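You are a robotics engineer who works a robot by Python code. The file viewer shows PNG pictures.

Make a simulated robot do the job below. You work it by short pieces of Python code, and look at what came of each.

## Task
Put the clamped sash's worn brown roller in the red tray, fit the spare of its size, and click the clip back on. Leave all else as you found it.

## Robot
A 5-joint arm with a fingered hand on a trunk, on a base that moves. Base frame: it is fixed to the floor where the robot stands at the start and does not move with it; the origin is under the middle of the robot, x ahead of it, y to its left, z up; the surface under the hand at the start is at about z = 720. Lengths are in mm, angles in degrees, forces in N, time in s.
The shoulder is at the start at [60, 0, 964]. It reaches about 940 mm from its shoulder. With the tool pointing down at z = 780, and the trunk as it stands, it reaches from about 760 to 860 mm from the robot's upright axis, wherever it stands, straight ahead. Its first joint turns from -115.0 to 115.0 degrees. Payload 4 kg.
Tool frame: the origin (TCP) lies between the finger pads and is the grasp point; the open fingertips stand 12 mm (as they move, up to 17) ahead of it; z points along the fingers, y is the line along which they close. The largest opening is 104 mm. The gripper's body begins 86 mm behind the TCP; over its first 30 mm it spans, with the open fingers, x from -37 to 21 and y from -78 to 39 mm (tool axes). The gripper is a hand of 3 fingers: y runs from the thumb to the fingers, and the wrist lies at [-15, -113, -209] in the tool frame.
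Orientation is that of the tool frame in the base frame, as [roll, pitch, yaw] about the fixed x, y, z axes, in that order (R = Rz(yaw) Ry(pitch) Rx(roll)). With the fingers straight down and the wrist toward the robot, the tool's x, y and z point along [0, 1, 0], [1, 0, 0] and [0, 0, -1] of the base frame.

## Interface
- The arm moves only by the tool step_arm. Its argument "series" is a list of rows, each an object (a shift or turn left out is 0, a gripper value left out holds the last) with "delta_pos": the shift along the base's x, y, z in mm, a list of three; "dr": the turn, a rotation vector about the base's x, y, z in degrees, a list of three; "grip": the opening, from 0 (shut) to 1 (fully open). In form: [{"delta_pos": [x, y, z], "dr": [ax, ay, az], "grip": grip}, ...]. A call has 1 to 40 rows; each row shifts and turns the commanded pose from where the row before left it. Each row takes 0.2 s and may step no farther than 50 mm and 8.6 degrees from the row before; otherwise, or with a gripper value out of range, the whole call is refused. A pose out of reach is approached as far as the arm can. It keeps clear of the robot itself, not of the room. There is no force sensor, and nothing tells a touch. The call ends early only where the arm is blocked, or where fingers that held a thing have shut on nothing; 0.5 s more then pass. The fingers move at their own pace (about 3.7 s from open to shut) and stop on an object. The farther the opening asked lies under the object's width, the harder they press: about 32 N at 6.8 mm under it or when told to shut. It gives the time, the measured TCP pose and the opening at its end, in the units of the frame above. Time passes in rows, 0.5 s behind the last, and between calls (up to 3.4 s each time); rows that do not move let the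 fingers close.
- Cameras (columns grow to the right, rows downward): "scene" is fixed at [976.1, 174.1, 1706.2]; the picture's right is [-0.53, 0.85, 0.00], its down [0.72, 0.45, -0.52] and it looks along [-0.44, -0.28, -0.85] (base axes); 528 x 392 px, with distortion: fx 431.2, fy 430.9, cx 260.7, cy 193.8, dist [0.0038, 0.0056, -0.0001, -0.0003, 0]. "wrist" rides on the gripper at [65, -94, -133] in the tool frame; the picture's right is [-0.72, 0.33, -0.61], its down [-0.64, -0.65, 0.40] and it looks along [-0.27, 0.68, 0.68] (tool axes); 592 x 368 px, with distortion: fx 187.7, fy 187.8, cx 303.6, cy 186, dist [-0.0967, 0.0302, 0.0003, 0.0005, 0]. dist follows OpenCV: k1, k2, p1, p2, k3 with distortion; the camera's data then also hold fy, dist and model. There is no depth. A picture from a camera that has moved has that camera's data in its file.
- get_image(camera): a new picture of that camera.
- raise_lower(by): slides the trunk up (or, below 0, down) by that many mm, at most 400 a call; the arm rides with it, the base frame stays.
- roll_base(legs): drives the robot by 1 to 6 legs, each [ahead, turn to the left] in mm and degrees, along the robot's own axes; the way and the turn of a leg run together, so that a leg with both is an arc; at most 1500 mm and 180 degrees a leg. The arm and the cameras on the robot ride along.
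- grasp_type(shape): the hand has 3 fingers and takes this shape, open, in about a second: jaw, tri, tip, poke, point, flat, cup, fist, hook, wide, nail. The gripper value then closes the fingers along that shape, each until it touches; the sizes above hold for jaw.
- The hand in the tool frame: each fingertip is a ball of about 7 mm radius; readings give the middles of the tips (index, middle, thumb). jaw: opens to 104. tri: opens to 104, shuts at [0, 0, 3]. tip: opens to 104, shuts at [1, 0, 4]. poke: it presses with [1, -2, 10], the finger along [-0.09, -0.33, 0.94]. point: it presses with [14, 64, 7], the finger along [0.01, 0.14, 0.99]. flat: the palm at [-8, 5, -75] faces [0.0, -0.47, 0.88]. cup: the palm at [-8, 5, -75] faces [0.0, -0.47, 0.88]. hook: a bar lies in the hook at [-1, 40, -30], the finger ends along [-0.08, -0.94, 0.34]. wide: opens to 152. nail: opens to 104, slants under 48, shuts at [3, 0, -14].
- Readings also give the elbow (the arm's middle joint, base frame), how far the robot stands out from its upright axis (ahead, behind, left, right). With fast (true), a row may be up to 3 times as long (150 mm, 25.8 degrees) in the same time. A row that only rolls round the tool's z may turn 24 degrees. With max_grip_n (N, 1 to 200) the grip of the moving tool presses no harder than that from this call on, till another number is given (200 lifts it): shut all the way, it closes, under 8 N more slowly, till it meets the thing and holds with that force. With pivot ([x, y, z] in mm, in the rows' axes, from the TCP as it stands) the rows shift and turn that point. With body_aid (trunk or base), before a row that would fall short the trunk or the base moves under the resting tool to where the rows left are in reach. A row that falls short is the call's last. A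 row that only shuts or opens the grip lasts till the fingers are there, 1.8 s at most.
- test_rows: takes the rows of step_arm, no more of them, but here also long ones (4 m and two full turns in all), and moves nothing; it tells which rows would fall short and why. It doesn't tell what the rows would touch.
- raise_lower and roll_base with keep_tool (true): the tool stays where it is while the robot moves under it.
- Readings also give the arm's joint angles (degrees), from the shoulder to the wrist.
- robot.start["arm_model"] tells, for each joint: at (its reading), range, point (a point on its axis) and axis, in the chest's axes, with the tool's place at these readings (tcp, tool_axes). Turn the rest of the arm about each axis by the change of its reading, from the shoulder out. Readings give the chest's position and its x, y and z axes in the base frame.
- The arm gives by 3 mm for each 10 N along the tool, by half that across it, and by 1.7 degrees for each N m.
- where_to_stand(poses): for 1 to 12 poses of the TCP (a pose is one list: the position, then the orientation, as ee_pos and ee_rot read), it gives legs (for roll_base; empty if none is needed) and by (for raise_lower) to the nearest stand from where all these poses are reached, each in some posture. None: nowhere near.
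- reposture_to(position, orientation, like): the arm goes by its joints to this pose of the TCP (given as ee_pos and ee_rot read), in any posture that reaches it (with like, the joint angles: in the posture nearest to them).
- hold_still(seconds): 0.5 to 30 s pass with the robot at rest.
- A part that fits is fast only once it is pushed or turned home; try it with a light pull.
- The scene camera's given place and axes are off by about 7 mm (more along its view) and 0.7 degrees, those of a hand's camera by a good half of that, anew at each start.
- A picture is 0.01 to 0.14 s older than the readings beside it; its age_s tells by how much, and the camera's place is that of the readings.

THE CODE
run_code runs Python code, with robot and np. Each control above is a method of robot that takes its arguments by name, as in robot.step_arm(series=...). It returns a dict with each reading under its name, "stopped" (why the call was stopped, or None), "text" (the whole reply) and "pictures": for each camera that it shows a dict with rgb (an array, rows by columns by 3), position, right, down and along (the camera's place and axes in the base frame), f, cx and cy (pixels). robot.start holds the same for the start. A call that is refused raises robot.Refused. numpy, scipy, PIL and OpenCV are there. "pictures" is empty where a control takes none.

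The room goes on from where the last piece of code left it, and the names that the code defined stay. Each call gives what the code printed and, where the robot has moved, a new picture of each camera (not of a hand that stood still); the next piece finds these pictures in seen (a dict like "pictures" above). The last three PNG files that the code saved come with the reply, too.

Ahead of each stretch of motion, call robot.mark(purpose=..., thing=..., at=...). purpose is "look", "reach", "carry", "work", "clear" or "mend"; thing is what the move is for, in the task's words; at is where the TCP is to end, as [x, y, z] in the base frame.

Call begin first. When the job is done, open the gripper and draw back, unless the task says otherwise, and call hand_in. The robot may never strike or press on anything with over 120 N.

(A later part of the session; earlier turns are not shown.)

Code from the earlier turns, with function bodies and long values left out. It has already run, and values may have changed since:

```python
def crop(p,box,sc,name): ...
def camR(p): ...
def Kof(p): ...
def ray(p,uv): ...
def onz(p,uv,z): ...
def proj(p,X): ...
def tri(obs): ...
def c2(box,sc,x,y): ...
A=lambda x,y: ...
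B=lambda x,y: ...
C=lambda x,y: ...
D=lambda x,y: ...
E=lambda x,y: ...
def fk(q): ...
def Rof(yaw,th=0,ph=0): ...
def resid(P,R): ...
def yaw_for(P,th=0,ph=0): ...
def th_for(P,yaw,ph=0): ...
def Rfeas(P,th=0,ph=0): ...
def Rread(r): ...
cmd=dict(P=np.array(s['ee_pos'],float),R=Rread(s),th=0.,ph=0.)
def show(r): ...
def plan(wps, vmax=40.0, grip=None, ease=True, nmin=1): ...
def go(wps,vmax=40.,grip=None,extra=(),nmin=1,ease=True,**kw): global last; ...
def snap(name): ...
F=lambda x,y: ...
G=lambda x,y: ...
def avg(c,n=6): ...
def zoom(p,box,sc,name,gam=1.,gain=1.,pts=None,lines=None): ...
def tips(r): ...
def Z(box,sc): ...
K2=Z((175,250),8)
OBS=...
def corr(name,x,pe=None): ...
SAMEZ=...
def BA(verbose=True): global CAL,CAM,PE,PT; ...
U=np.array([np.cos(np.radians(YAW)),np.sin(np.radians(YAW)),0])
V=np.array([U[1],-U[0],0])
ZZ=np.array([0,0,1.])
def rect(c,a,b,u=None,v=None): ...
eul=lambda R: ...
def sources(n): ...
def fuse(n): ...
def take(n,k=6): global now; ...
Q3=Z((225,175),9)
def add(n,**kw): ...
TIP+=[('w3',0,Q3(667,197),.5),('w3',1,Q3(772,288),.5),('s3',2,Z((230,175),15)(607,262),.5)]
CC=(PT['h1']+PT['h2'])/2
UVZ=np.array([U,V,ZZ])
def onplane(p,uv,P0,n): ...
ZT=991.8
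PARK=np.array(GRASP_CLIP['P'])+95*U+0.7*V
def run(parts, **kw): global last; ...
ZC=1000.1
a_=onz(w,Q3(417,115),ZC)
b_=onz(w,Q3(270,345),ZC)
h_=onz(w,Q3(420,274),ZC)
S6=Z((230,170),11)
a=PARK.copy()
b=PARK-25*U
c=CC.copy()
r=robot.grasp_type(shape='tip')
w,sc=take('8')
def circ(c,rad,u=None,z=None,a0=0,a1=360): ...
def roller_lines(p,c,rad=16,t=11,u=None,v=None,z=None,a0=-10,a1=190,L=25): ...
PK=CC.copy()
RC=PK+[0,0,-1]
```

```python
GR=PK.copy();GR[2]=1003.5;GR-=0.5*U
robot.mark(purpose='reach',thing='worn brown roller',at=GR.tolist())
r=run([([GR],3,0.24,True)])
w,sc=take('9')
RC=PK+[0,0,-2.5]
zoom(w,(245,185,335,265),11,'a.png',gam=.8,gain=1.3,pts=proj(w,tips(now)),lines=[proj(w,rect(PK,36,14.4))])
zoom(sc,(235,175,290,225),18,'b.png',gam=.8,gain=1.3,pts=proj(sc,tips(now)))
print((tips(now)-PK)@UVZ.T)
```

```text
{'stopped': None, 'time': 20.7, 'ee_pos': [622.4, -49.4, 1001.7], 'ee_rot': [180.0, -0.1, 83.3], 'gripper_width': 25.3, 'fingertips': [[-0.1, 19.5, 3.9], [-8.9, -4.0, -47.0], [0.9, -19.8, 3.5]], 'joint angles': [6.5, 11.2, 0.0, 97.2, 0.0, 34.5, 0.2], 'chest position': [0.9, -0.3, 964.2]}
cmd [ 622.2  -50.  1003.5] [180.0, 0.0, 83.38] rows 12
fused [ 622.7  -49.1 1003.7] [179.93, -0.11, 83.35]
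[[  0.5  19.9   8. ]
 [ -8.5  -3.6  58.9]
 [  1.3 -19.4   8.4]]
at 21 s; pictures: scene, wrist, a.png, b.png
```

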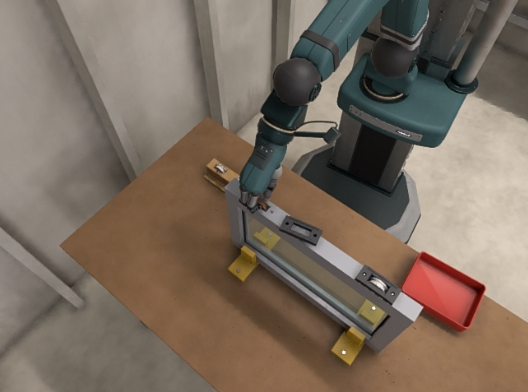

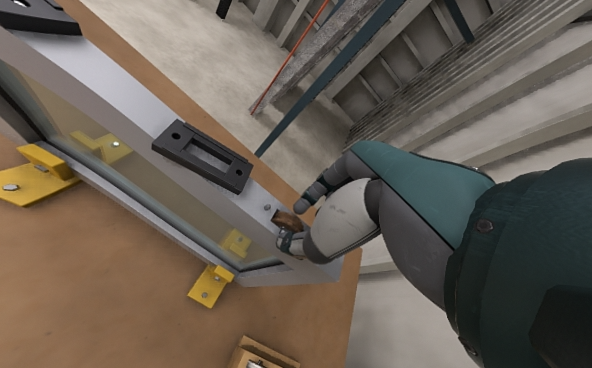

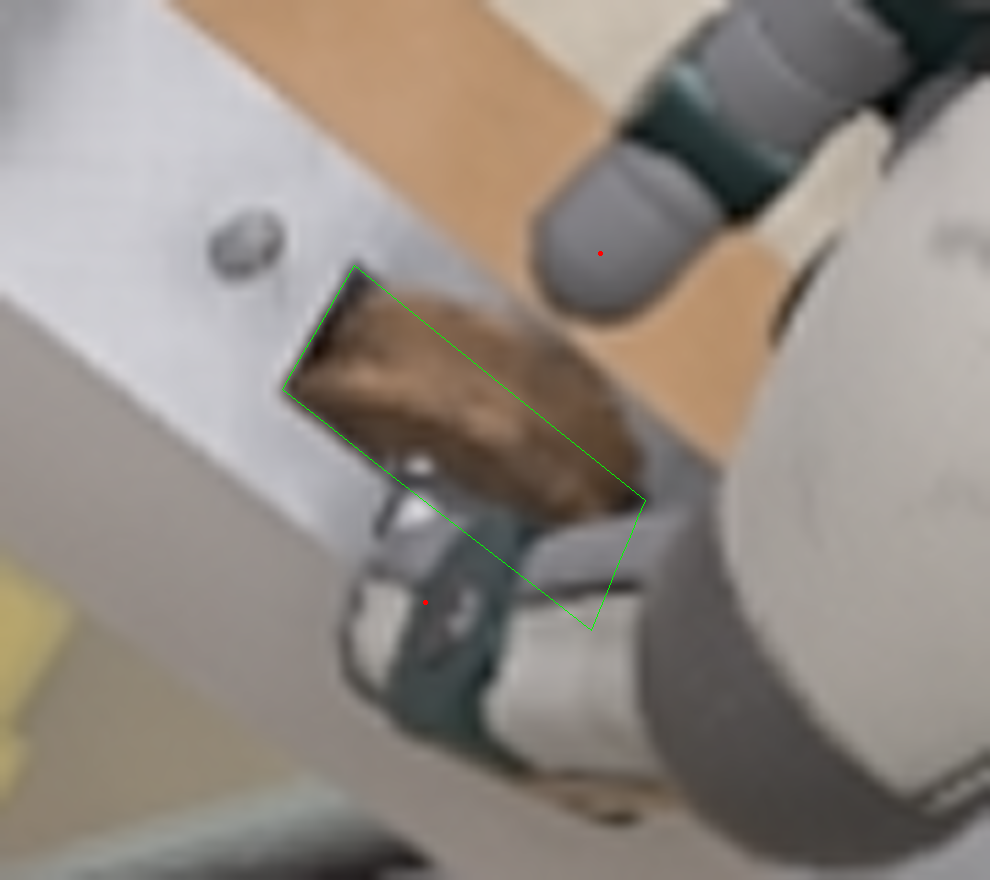

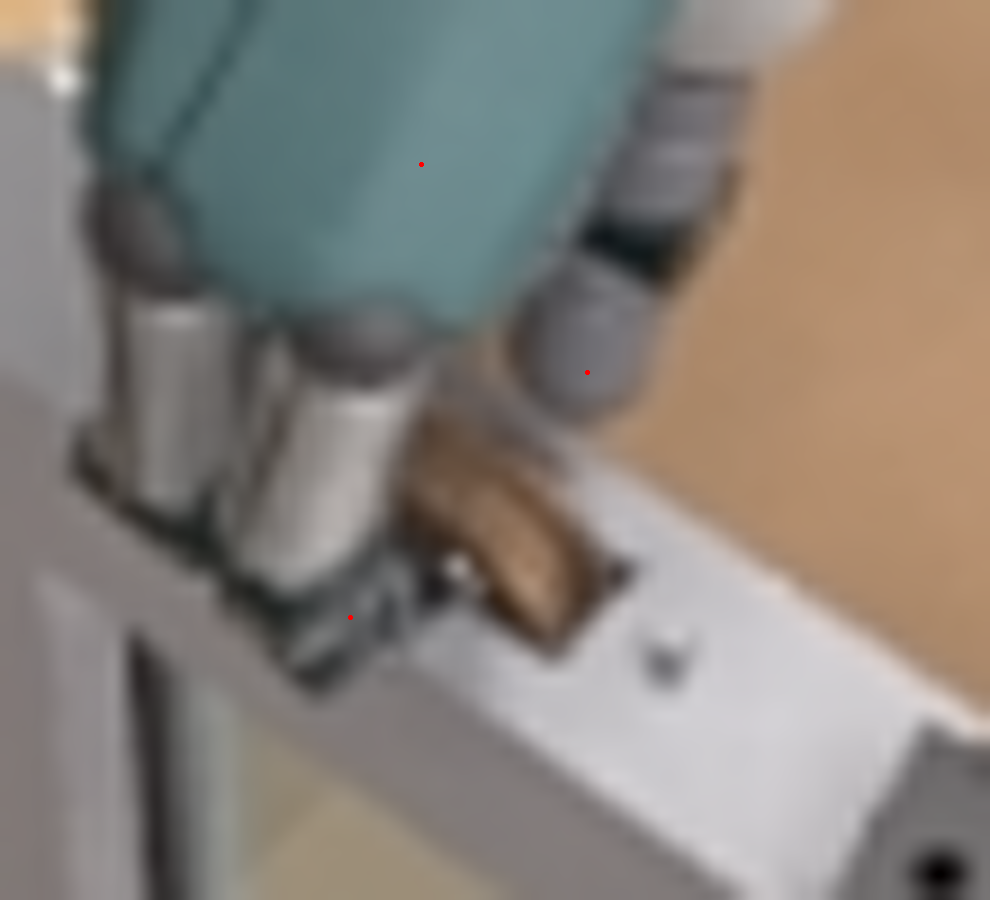

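```python
r=run([dict(grip=0.0),dict()],max_grip_n=14)
w,sc=take('10');G10=now
print((tips(now)-PK)@UVZ.T)
zoom(w,(245,185,335,265),11,'a.png',gam=.8,gain=1.3,pts=proj(w,tips(now)),lines=[proj(w,rect(PK,36,14.4))])
if 4<r['gripper_width']<15:
    up=GR+[0,0,32]
    robot.mark(purpose='carry',thing='worn brown roller',at=up.tolist())
    r=run([([up],7,None,True)])
    w,sc=take('11')
    off=np.array(now['ee_pos'])-G10['ee_pos']
    zoom(w,(245,185,335,265),11,'b.png',gam=.8,gain=1.3,pts=proj(w,tips(now)),lines=roller_lines(w,RC+off,a0=0,a1=360))
    zoom(sc,(235,170,290,220),18,'c.png',gam=.8,gain=1.3)
```

```text
{'stopped': None, 'time': 22.4, 'ee_pos': [622.4, -49.5, 1001.5], 'ee_rot': [180.0, -0.1, 83.3], 'gripper_width': 10.1, 'fingertips': [[1.3, 10.1, 3.9], [-8.9, -3.0, -53.2], [-0.3, -11.9, 1.7]], 'joint angles': [6.5, 11.2, 0.0, 97.3, 0.0, 34.4, 0.2], 'chest position': [1.0, -0.4, 964.2]}
cmd [ 622.2  -50.  1003.5] [180.0, 0.0, 83.38] rows 2
fused [ 622.6  -49.1 1003.2] [179.93, -0.11, 83.35]
[[  1.8  10.4   7.5]
 [ -8.6  -2.7  64.6]
 [  0.1 -11.6   9.7]]
{'stopped': None, 'time': 24.1, 'ee_pos': [622.7, -48.3, 1034.8], 'ee_rot': [180.0, -0.1, 83.3], 'gripper_width': 9.9, 'fingertips': [[1.3, 10.1, 3.9], [-8.8, -1.9, -58.6], [-0.3, -11.9, 1.7]], 'joint angles': [6.5, 10.3, 0.0, 93.3, 0.0, 39.3, 0.2], 'chest position': [0.9, -0.3, 964.2]}
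cmd [ 622.2  -50.  1035.5] [180.0, 0.0, 83.38] rows 7
fused [ 623.   -48.6 1035.1] [179.9, -0.13, 83.35]
at 24 s; pictures: scene, wrist, a.png, b.png, c.png
```

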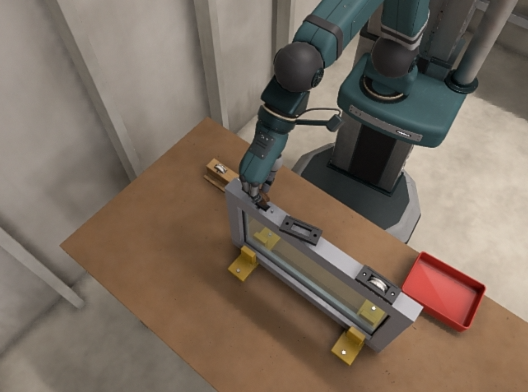

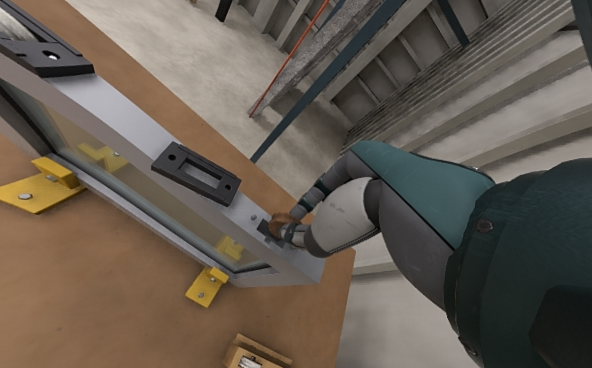

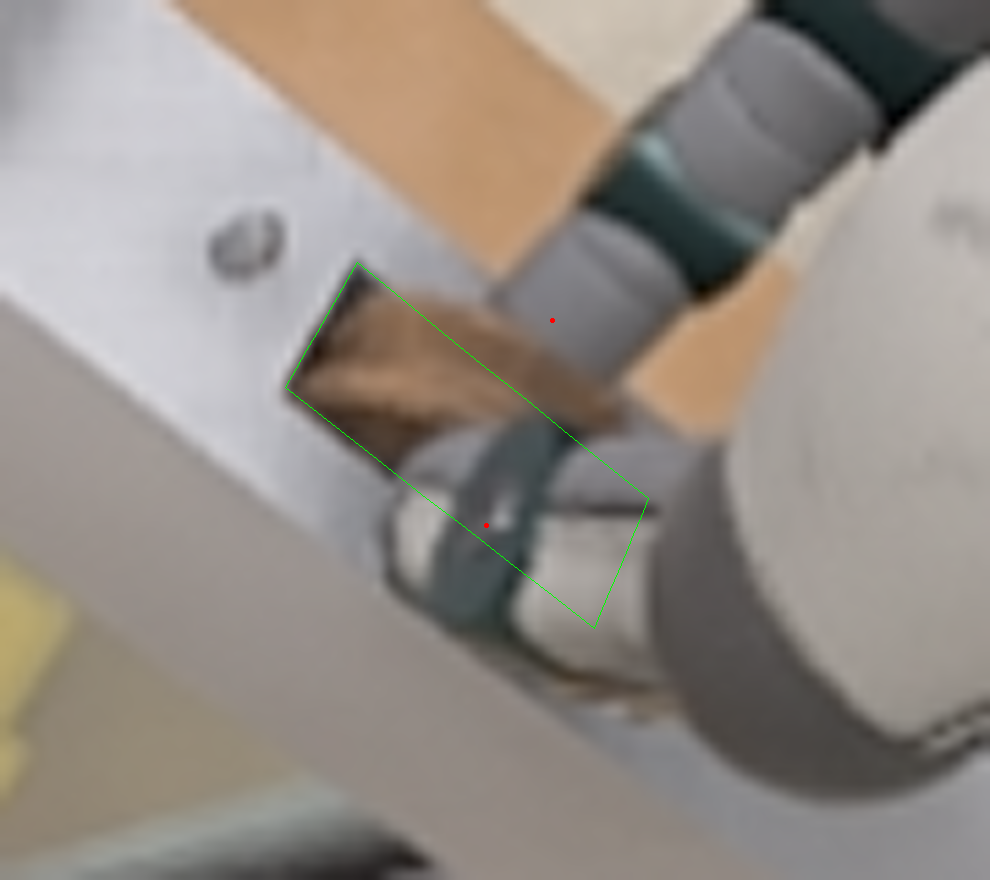

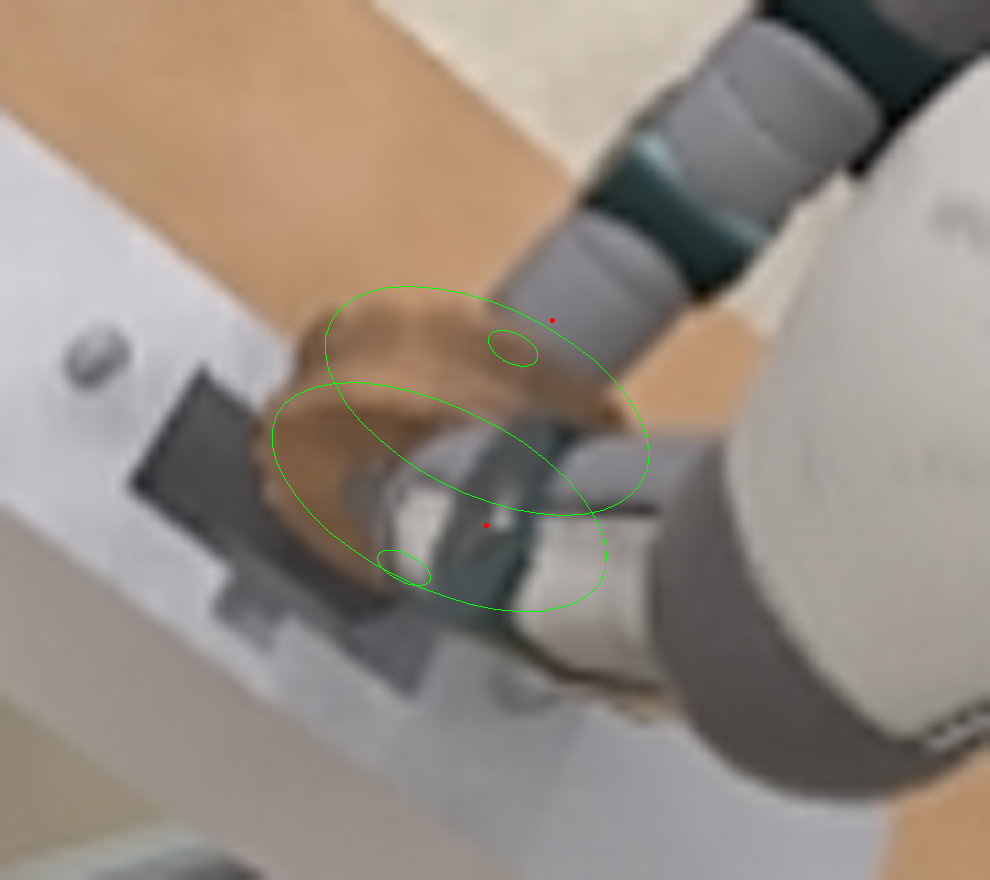

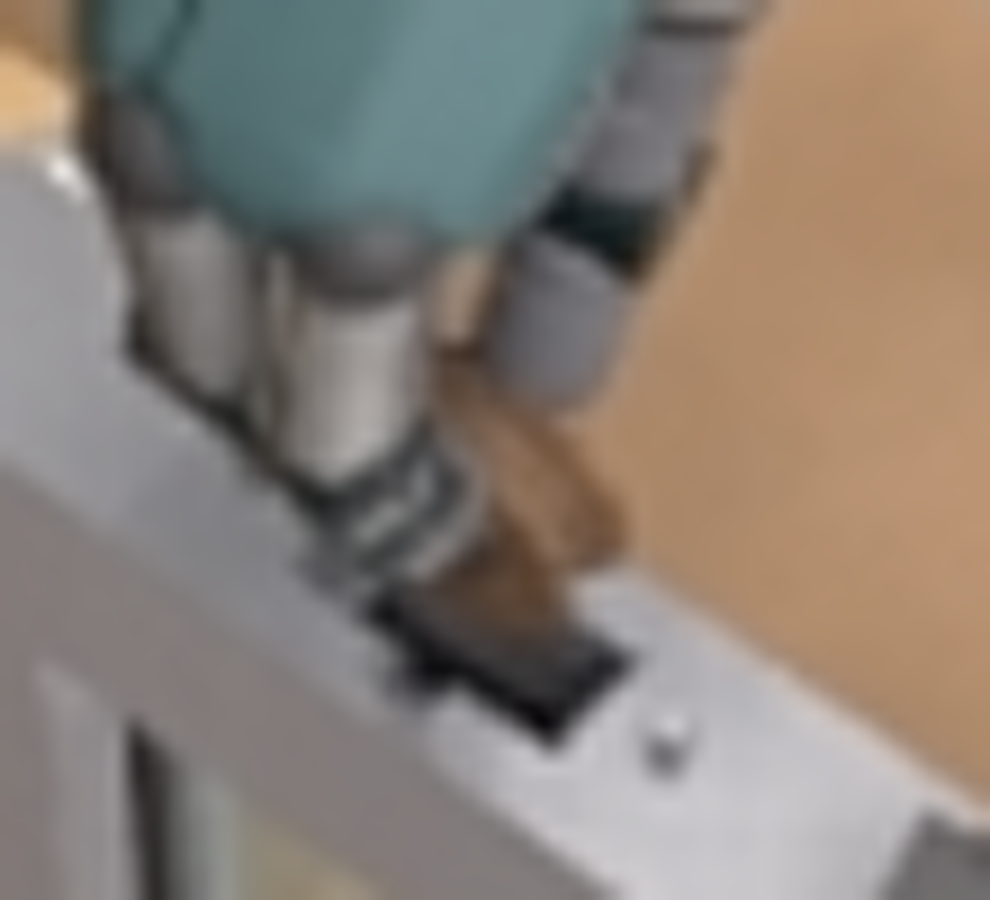

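```python
zoom(sc,(395,245,495,340),10,'c.png')
TC=np.mean([onz(sc,uv,750) for uv in [(421.5,250.5),(487,286),(465,332),(401,290)]],0);print(TC)
print('table',tri([(CAM['s0'],(61,245)),(CAM['w0'],(247,187))]))
wps=[(575,30,1035),(515,200,940),(TC[0]+3,TC[1]-25,820),(TC[0],TC[1],780)]
rows,_=plan(wps,42);t=robot.test_rows(series=rows)['text'];print(t)
if t.startswith('every'):
    robot.mark(purpose='carry',thing='worn brown roller to the red tray',at=[TC[0],TC[1],755])
    r=run([(wps,42,None,True)])
    w,sc=take('12')
    zoom(w,(150,110,400,330),4,'a.png',gam=.9,gain=1.2)
    zoom(sc,(395,235,495,340),9,'b.png')
```

```text
[472.6 352.9 750. ]
table (array([ 854.7, -498.6,  721.3]), [array([-1.3, -0.4]), array([-0.8,  0.3])])
every row is in reach
fingertips at the last pose, as now bent (base frame): [[480.0, 362.0, 775.0], [477.0, 346.0, 838.0], [464.0, 347.0, 777.0]]
{'stopped': None, 'time': 27.6, 'ee_pos': [472.6, 352.6, 777.3], 'ee_rot': [-179.9, -0.1, 128.8], 'gripper_width': 9.9, 'fingertips': [[1.3, 10.1, 3.9], [-8.8, -1.9, -58.6], [-0.3, -11.9, 1.7]], 'joint angles': [-39.0, 27.0, 0.0, 116.3, 0.0, -0.2, 0.2], 'chest position': [0.9, -0.3, 964.3]}
cmd [472.6 352.9 780. ] [180.0, 0.0, 128.95] rows 15
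fused [472.1 353.  778. ] [-179.91, -0.11, 128.84]
at 28 s; pictures: scene, wrist, c.png, a.png, b.png
```

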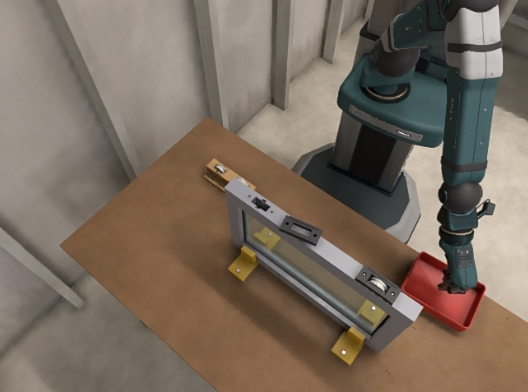

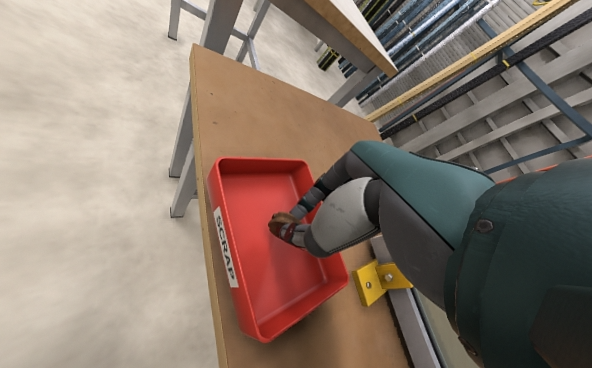

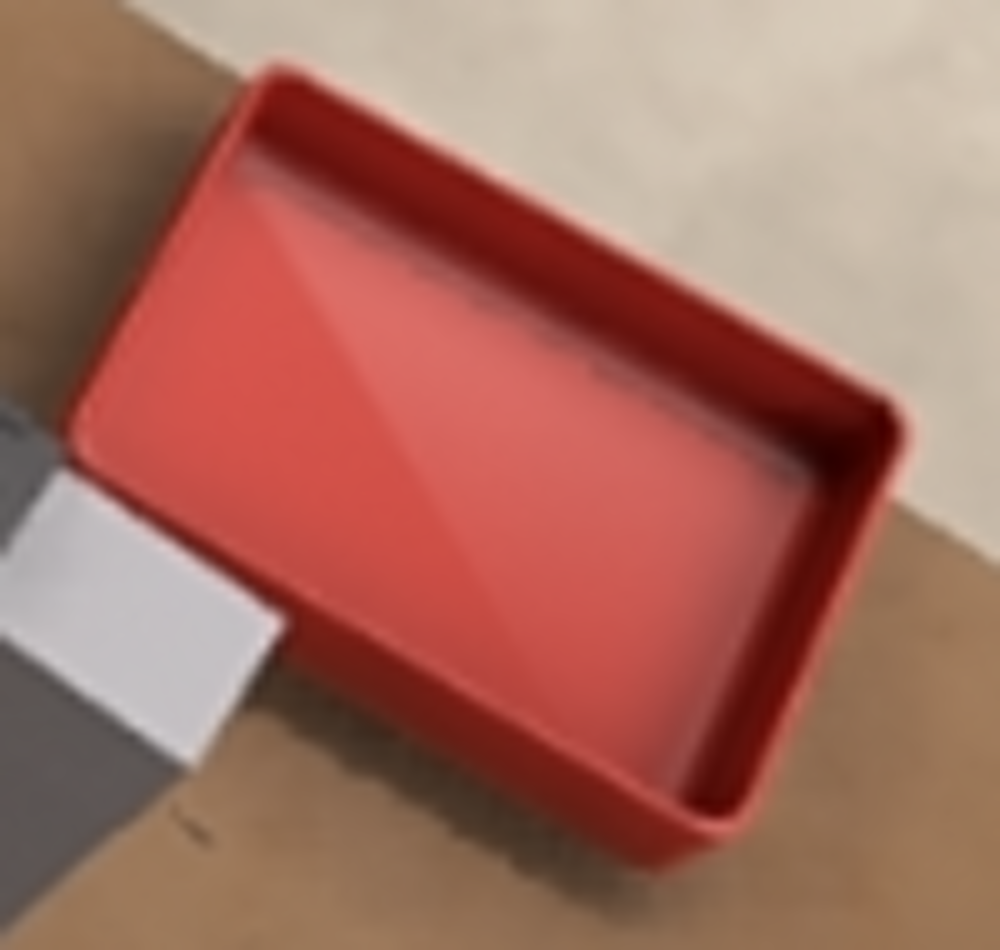

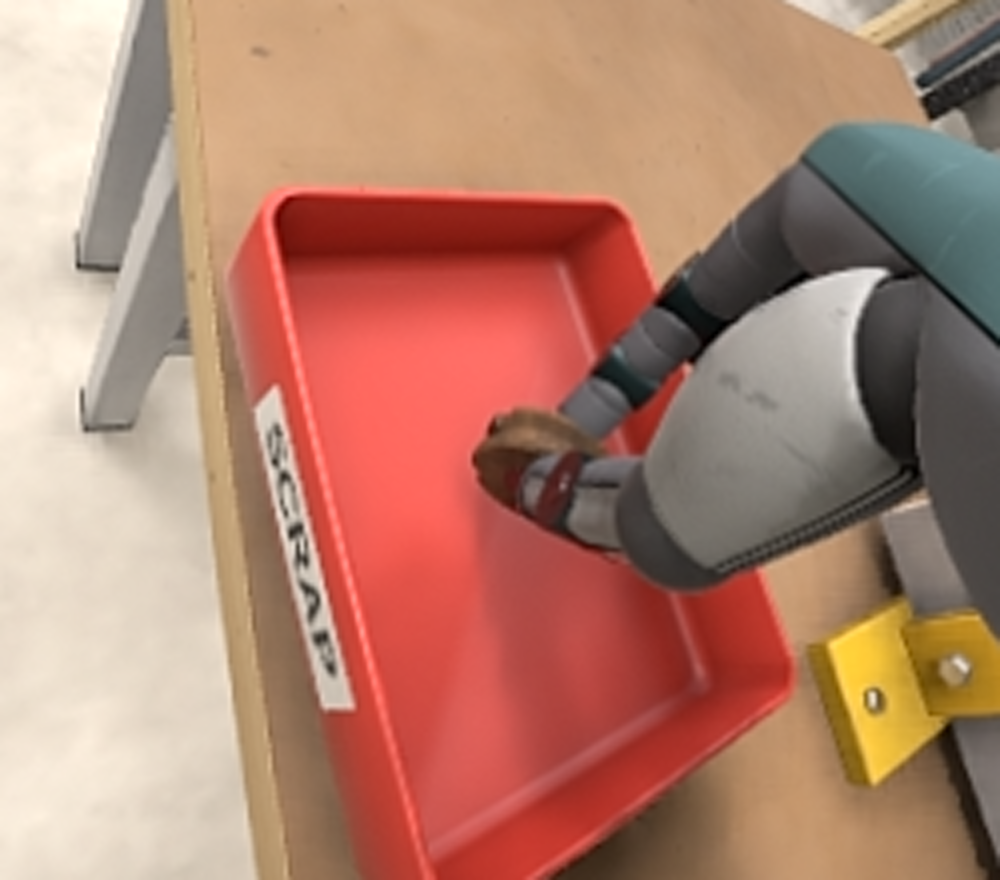

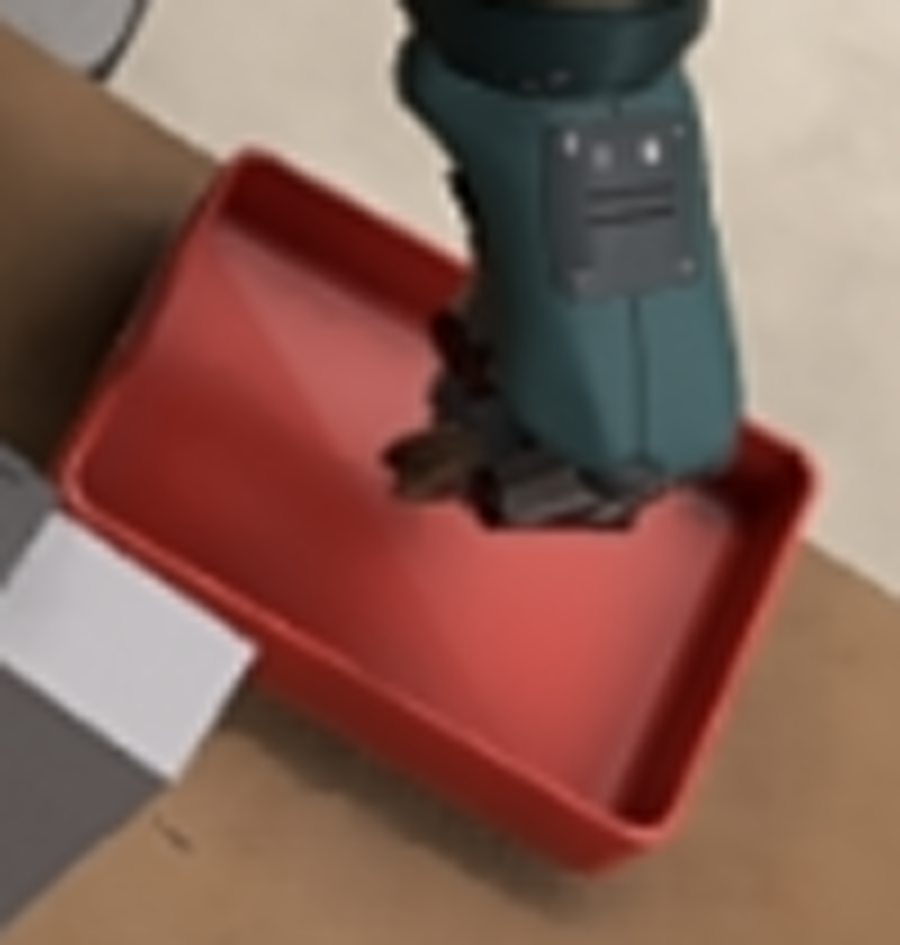

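```python
T12=Z((150,110),4);T11=Z((395,245),10)
print('floor',tri([(w,T12(285,256)),(CAM['s11'],T11(818,470))]),'rim',tri([(w,T12(620,205)),(CAM['s11'],T11(730,828))]))
r=run([([(TC[0],TC[1],756.5)],8,None,True)])
robot.mark(purpose='clear',thing='worn brown roller',at=[TC[0],TC[1],800])
r=run([dict(grip=0.28)])
w,sc=take('13')
ZR=763.0
for n,pts in (('w0',[C(633,256),C(775,243),C(758,301),C(613,317)]),('w1',[G(585,351),G(731,385),G(705,464),G(556,433)])):
    X=np.array([onz(CAM[n],uv,ZR) for uv in pts]);print(n,X.mean(0),(X-X.mean(0))@UVZ.T)
for n,pts in (('w0',[C(270,300),C(500,266),C(472,334),C(230,374)]),('w1',[G(230,262),G(442,315),G(412,398),G(190,348)])):
    X=np.array([onz(CAM[n],uv,ZR) for uv in pts]);print('big',n,X.mean(0),(X-X.mean(0))@UVZ.T)
```

```text
floor (array([433. , 423.7, 739.8]), [array([0.3, 1. ]), array([0.5, 0.1])]) rim (array([535.4, 424.9, 762.7]), [array([0., 0.]), array([0., 0.])])
{'stopped': None, 'time': 28.8, 'ee_pos': [473.1, 355.4, 756.7], 'ee_rot': [180.0, -0.2, 128.8], 'gripper_width': 10.0, 'fingertips': [[1.0, 8.4, 2.4], [-8.8, -1.9, -58.6], [-0.3, -11.9, 1.7]], 'joint angles': [-39.0, 29.9, 0.0, 116.1, 0.0, -3.0, 0.3], 'chest position': [0.7, -0.4, 964.3]}
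cmd [472.6 352.9 756.5] [180.0, 0.0, 128.95] rows 5
{'stopped': None, 'time': 30.3, 'ee_pos': [474.0, 354.3, 755.1], 'ee_rot': [-179.9, -0.1, 128.8], 'gripper_width': 31.5, 'fingertips': [[0.0, 20.8, 3.5], [-9.1, -4.0, -47.1], [0.3, -21.6, 1.8]], 'joint angles': [-39.0, 30.0, 0.0, 116.1, 0.0, -3.1, 0.3], 'chest position': [0.9, -0.2, 964.2]}
cmd [472.6 352.9 756.5] [180.0, 0.0, 128.95] rows 1
fused [473.4 354.6 756.4] [-179.98, -0.17, 128.79]
w0 [ 472.8 -269.   763. ] [[ 18.6   7.6   0. ]
 [-19.3   7.9   0. ]
 [-18.3  -7.8   0. ]
 [ 19.1  -7.7   0. ]]
w1 [ 473.6 -269.6  763. ] [[ 17.9   7.3   0. ]
 [-18.2   7.5   0. ]
 [-17.8  -7.3   0. ]
 [ 18.1  -7.6   0. ]]
big w0 [ 482.2 -195.9  763. ] [[ 22.5   7.2   0. ]
 [-23.3   8.1   0. ]
 [-22.5  -7.7   0. ]
 [ 23.2  -7.5   0. ]]
big w1 [ 482.7 -195.9  763. ] [[ 23.    7.2   0. ]
 [-23.    7.4   0. ]
 [-23.3  -7.2   0. ]
 [ 23.3  -7.4   0. ]]
at 30 s; pictures: scene, wrist
```

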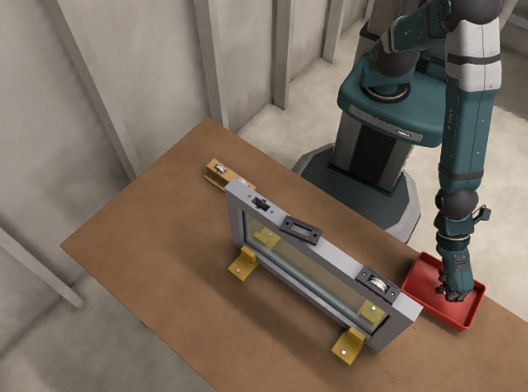

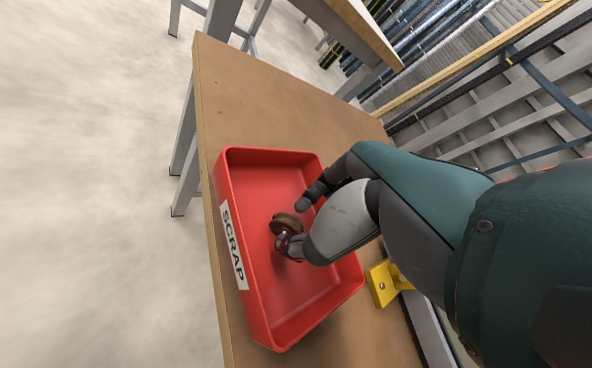

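```python
SP=np.array([473.4,-269.4,763.0]);YR=82.8
th=th_for(SP+[0,0,12],YR);print(th,eul(Rof(YR,th)))
Rg=Rof(YR,th)
def spare_tcp(SP):
    cen=SP+[0,0,-2.5];half=Rof(YR,th/2)[:,2]
    return cen-11.4*half-3*Rg[:,2]
GS=spare_tcp(SP);th=th_for(GS,YR);print(GS,th)
pre=GS+[0,0,38]
wps=[(TC[0],TC[1],790,0),(480,270,840,0),(495,20,860,th*.35),(480,-190,845,th*.9),tuple(pre)+(th,)]
rows,_=plan(wps,42);t=robot.test_rows(series=rows)['text'];print(t,len(rows),max(np.linalg.norm(x['dr']) for x in rows),max(np.linalg.norm(x['delta_pos']) for x in rows))
print(np.cumsum([x['delta_pos'] for x in rows],0)+cmd['P'])
```

```text
-20.759321924673934 [180.0, 20.76, 82.8]
[ 473.8 -266.3  774.5] -20.46727837209756
every row is in reach
fingertips at the last pose, as now bent (base frame): [[495.0, -269.0, 808.0], [471.0, -256.0, 860.0], [452.0, -263.0, 810.0]] 19 4.357785174163015 47.90067681028126
[[ 472.6  352.9  770. ]
 [ 472.6  352.2  794.9]
 [ 475.3  323.8  821.1]
 [ 479.3  279.2  838.1]
 [ 482.2  241.4  844.5]
 [ 485.4  202.5  849.5]
 [ 488.5  162.4  853.6]
 [ 491.4  121.7  856.7]
 [ 493.6   80.8  858.8]
 [ 494.8   40.5  859.9]
 [ 494.8    1.   859.9]
 [ 493.1  -38.3  858.8]
 [ 490.2  -77.5  856.7]
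 [ 486.7 -116.4  853.5]
 [ 483.  -154.9  849.5]
 [ 479.8 -192.8  844.6]
 [ 476.8 -229.9  831.7]
 [ 474.7 -255.4  818.4]
 [ 473.8 -266.3  812.5]]
at 30 s; pictures: scene, wrist
```

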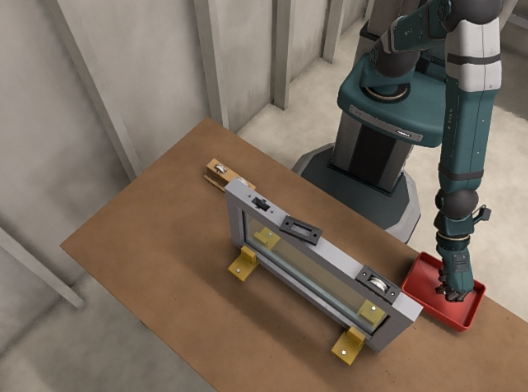

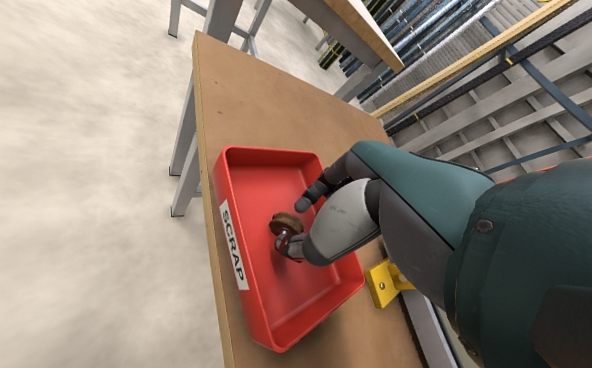

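```python
robot.mark(purpose='reach',thing='spare roller of the same size',at=GS.tolist())
r=run([(wps,42,0.25,True)])
w,sc=take('14')
SC=SP+[0,0,-2.5]
zoom(w,(170,140,340,300),6,'a.png',gam=.9,gain=1.1,pts=proj(w,tips(now)),lines=[proj(w,rect(SP,36,14.6))])
zoom(sc,(190,130,260,200),14,'b.png',pts=proj(sc,tips(now)),lines=[proj(sc,rect(SP,36,14.6))])
zoom(sc,(395,245,495,340),8,'c.png')
```

```text
{'stopped': None, 'time': 34.7, 'ee_pos': [473.0, -263.0, 812.6], 'ee_rot': [179.8, 20.5, 82.9], 'gripper_width': 25.4, 'fingertips': [[0.3, 19.9, 3.8], [-8.7, -4.3, -46.7], [0.3, -21.0, 2.8]], 'joint angles': [31.8, 15.3, 0.0, 129.3, 0.0, -6.3, -31.5], 'chest position': [0.9, -0.4, 964.2]}
cmd [ 473.8 -266.3  812.5] [180.0, 20.47, 82.8] rows 19
fused [ 473.2 -262.9  813.2] [179.78, 20.37, 82.82]
at 35 s; pictures: scene, wrist, a.png, b.png, c.png
```

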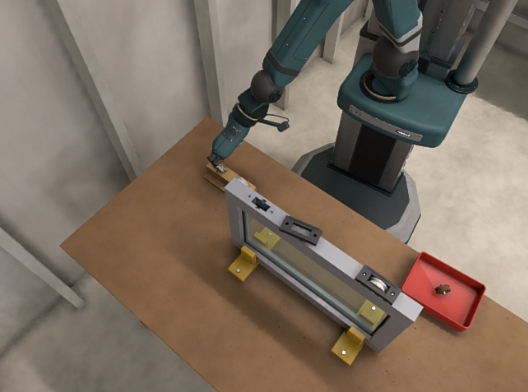

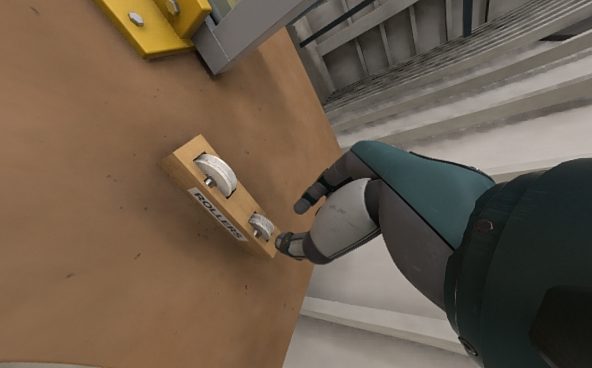

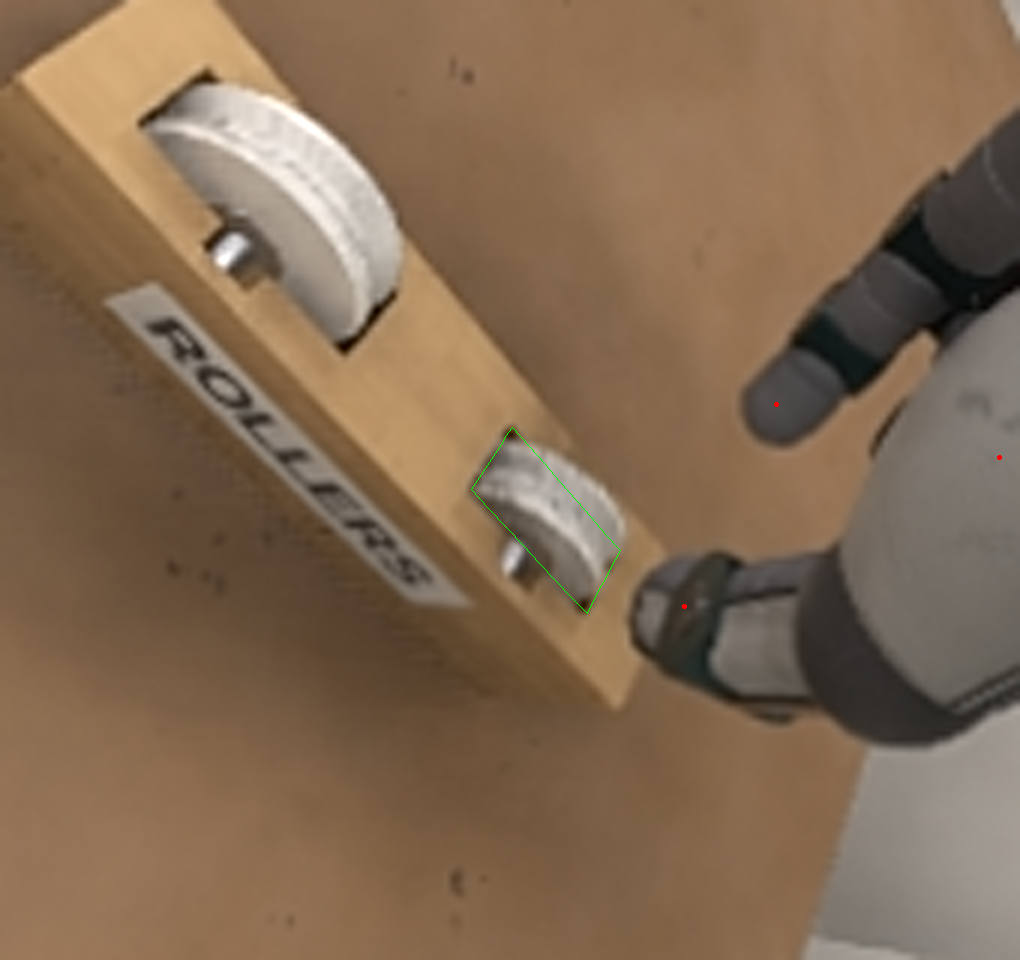

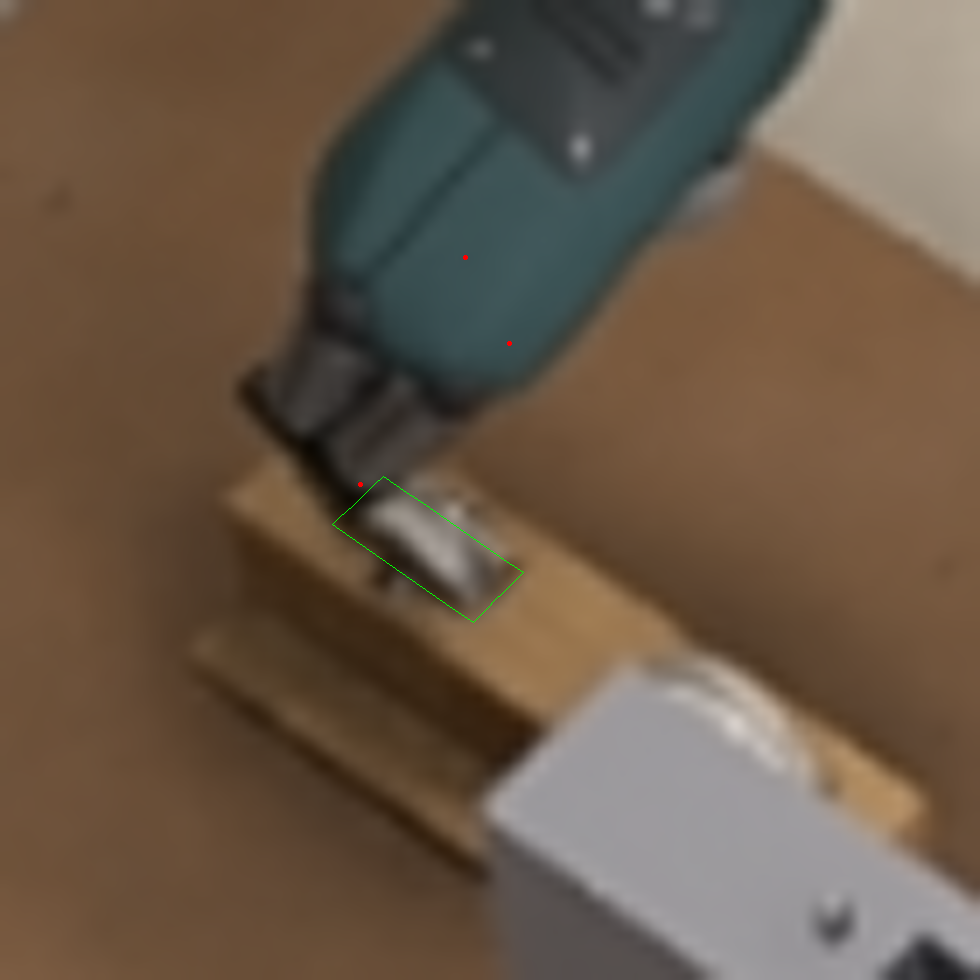

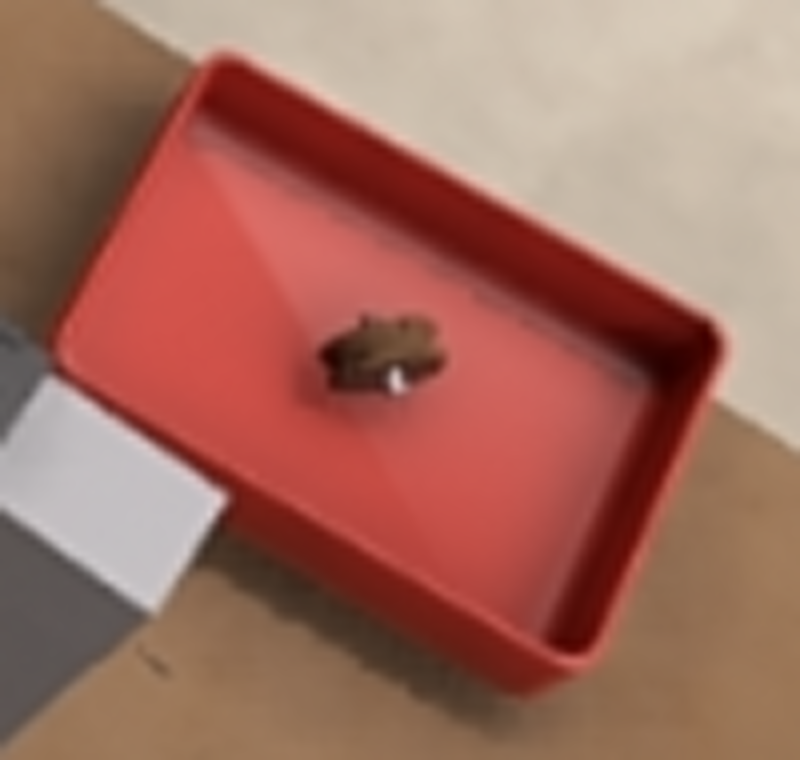

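```python
T14=Z((170,140),6)
add('w14',r_np=T14(18,76),r_nm=T14(619,711),sp_np=T14(472,490),sp_fp=T14(512,425),sp_nm=T14(586,614),bg_np=T14(137,123),bg_fp=T14(209,68),bg_nm=T14(346,356))
add('w1',sp_fp=G(585,351),sp_nm=G(705,464),sp_np=G(556,433),bg_fp=G(230,262),bg_nm=G(412,398),bg_np=G(190,348))
add('w0',sp_fp=C(633,256),sp_nm=C(758,301),sp_np=C(613,317),bg_fp=C(270,300),bg_nm=C(472,334),bg_np=C(230,374))
add('w2',bg_fp=K2(530,806),bg_np=K2(492,880))
SAMEZ[5]=('r_fm','r_nm','r_fp','r_np','sp_np','sp_fp','sp_nm','bg_np','bg_fp','bg_nm')
TIP=[t for t in TIP if not(t[0]=='w2' and t[1]==2)]+[('w14',0,T14(779,406),.5)]
BA(False)
for k in SAMEZ[5]: print(k,PT[k],[np.round(proj(CAM[n],PT[k])[0]-uv,1).tolist() for n,uv in OBS[k]])
SP=(PT['sp_fp']+PT['sp_nm'])/2;print(SP,(PT['h1']+PT['h2'])/2,PT['sft'])
d=PT['r_np']-PT['r_nm'];print(np.degrees(np.arctan2(d[1],d[0])))
w=CAM['w14'];BG=(PT['bg_fp']+PT['bg_nm'])/2
zoom(w,(235,200,290,250),18,'a.png',lines=roller_lines(w,SP+[0,0,-2.5],16,11,L=22))
zoom(w,(185,145,245,205),16,'b.png',lines=roller_lines(w,BG+[0,0,-2.5],21,11,L=22))
```

```text
rms 0.6368446165268249 cal [-2.25, -1.45, -6.27, 0.04, 0.02, 0.06, 4.08, 0.56, -2.77, -0.06, -0.01, -0.22] sd [1.66, 1.85, 1.8, 0.13, 0.11, 0.12, 0.48, 0.48, 0.68, 0.12, 0.13, 0.11]
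0 [0.01, 0.29, -0.08, 0.01, 0.03, 0.19]
1 [0.27, -0.1, 0.3, -0.05, -0.01, -0.07]
14 [-0.03, 0.02, 0.04, 0.0, 0.02, -0.07]
2 [-0.19, -0.31, -0.31, 0.01, -0.01, -0.01]
3 [-0.07, 0.13, 0.01, 0.02, 0.0, 0.03]
r_fm [ 484.8 -308.4  762.6] [[-0.1, -0.1], [-0.1, 0.2], [0.0, -0.2]]
r_nm [ 452.4 -304.5  762.5] [[-0.1, 0.4], [-0.3, 0.3], [-0.1, -0.1], [0.4, 0.2]]
r_fp [ 503.2 -161.9  762.6] [[-0.2, 0.2], [0.1, -0.2], [0.3, -0.1], [0.1, 0.2]]
r_np [ 471.2 -157.3  762.6] [[-0.0, -0.1], [-0.2, 0.0], [-0.2, 0.2], [0.2, -0.0]]
sp_np [ 467.9 -250.1  762.9] [[-0.5, 0.0], [-0.2, 0.0], [0.6, -0.3]]
sp_fp [ 482.9 -251.9  762.7] [[-0.1, 0.1], [-0.2, -0.1], [0.2, -0.1]]
sp_nm [ 463.6 -286.2  762.7] [[-0.0, 0.1], [-0.0, 0.1], [-0.1, -0.3]]
bg_np [ 477.9 -171.8  762.6] [[-0.0, -0.2], [0.1, 0.0], [-0.0, -0.2], [0.0, 0.5]]
bg_fp [ 492.5 -174.   762.6] [[0.0, 0.1], [0.1, 0.0], [-0.2, -0.2], [-0.0, 0.1]]
bg_nm [ 472.  -217.7  762.7] [[-0.1, -0.1], [-0.2, 0.2], [0.3, -0.2]]
[ 473.2 -269.1  762.7] [622.1 -49.3 999.9] [ 628.  -130.6  991.8]
82.71627274885019
at 35 s; pictures: a.png, b.png
```

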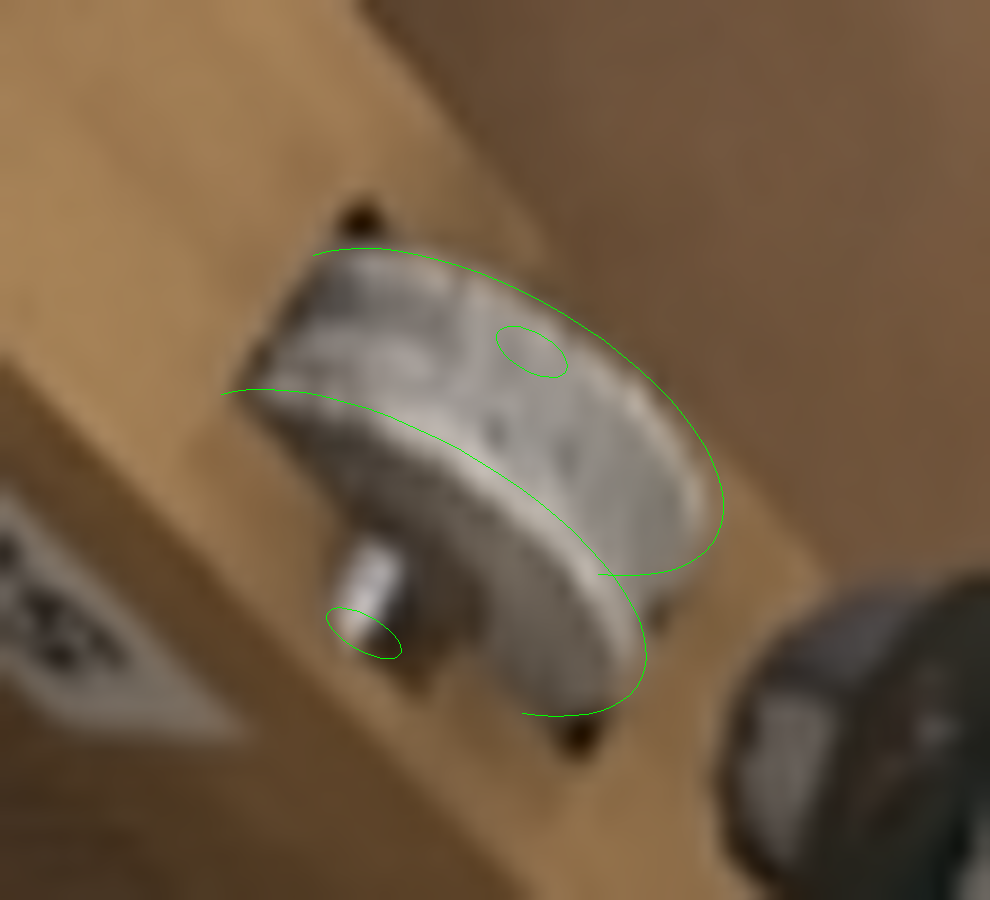

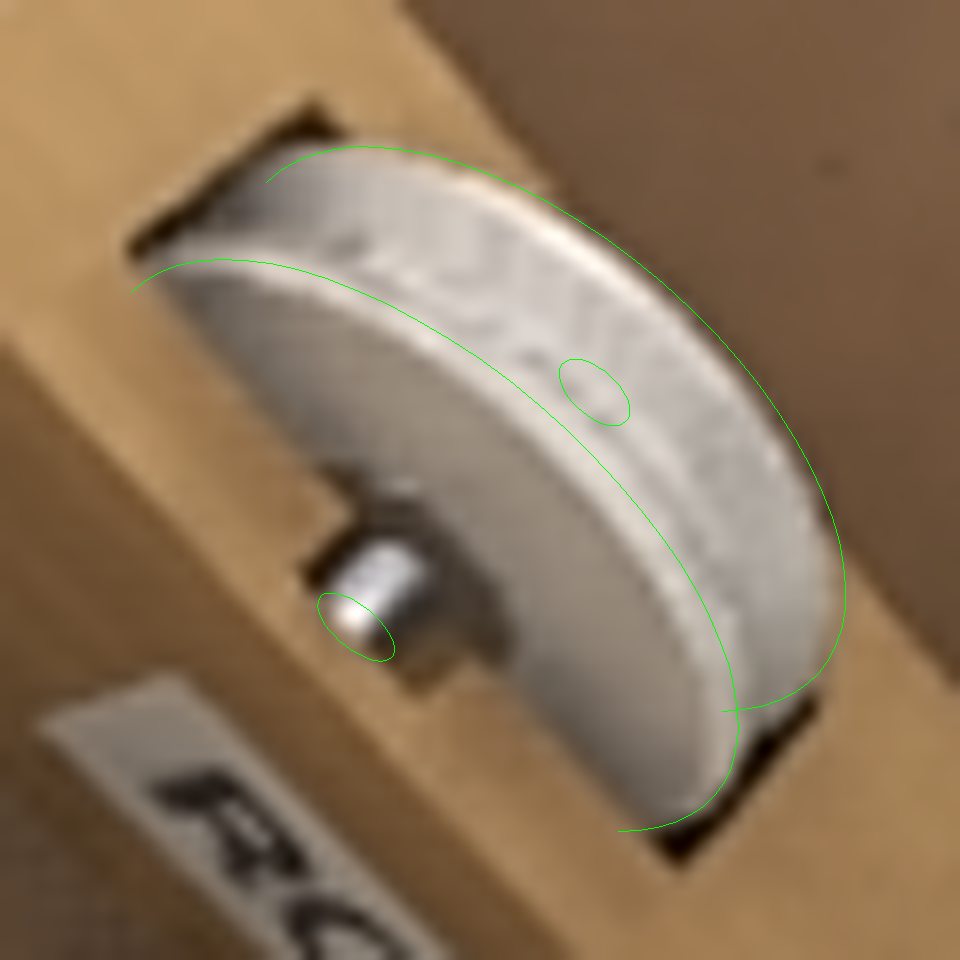

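```python
GS=spare_tcp(SP);tgt=GS+[0.3,-3.0,0.3]
robot.mark(purpose='reach',thing='spare roller of the same size',at=GS.tolist())
r=run([([tuple(tgt)+(th_for(tgt,YR),)],12,None,True)])
w,sc=take('15')
print(GS,(tips(now)-SP)@UVZ.T)
zoom(w,(245,185,335,265),11,'a.png',gain=1.2,pts=proj(w,tips(now)),lines=[proj(w,rect(SP,36,14.6))])
zoom(sc,(195,140,255,195),16,'b.png',gain=1.3,pts=proj(sc,tips(now)))
```

```text
{'stopped': None, 'time': 36.2, 'ee_pos': [474.0, -269.0, 774.2], 'ee_rot': [179.8, 20.7, 82.7], 'gripper_width': 25.4, 'fingertips': [[0.3, 19.9, 3.8], [-8.7, -4.3, -46.7], [0.3, -21.0, 2.8]], 'joint angles': [32.3, 21.5, 0.0, 129.2, 0.0, -12.5, -31.9], 'chest position': [1.0, -0.5, 964.2]}
cmd [ 473.9 -269.   774.5] [-180.0, 20.7, 82.8] rows 6
fused [ 474.3 -269.   774.3] [179.82, 20.64, 82.62]
[ 473.6 -266.   774.2] [[ -1.   21.    8. ]
 [  8.5  -3.3  58.4]
 [ -0.4 -19.9   8.8]]
at 36 s; pictures: scene, wrist, a.png, b.png
```

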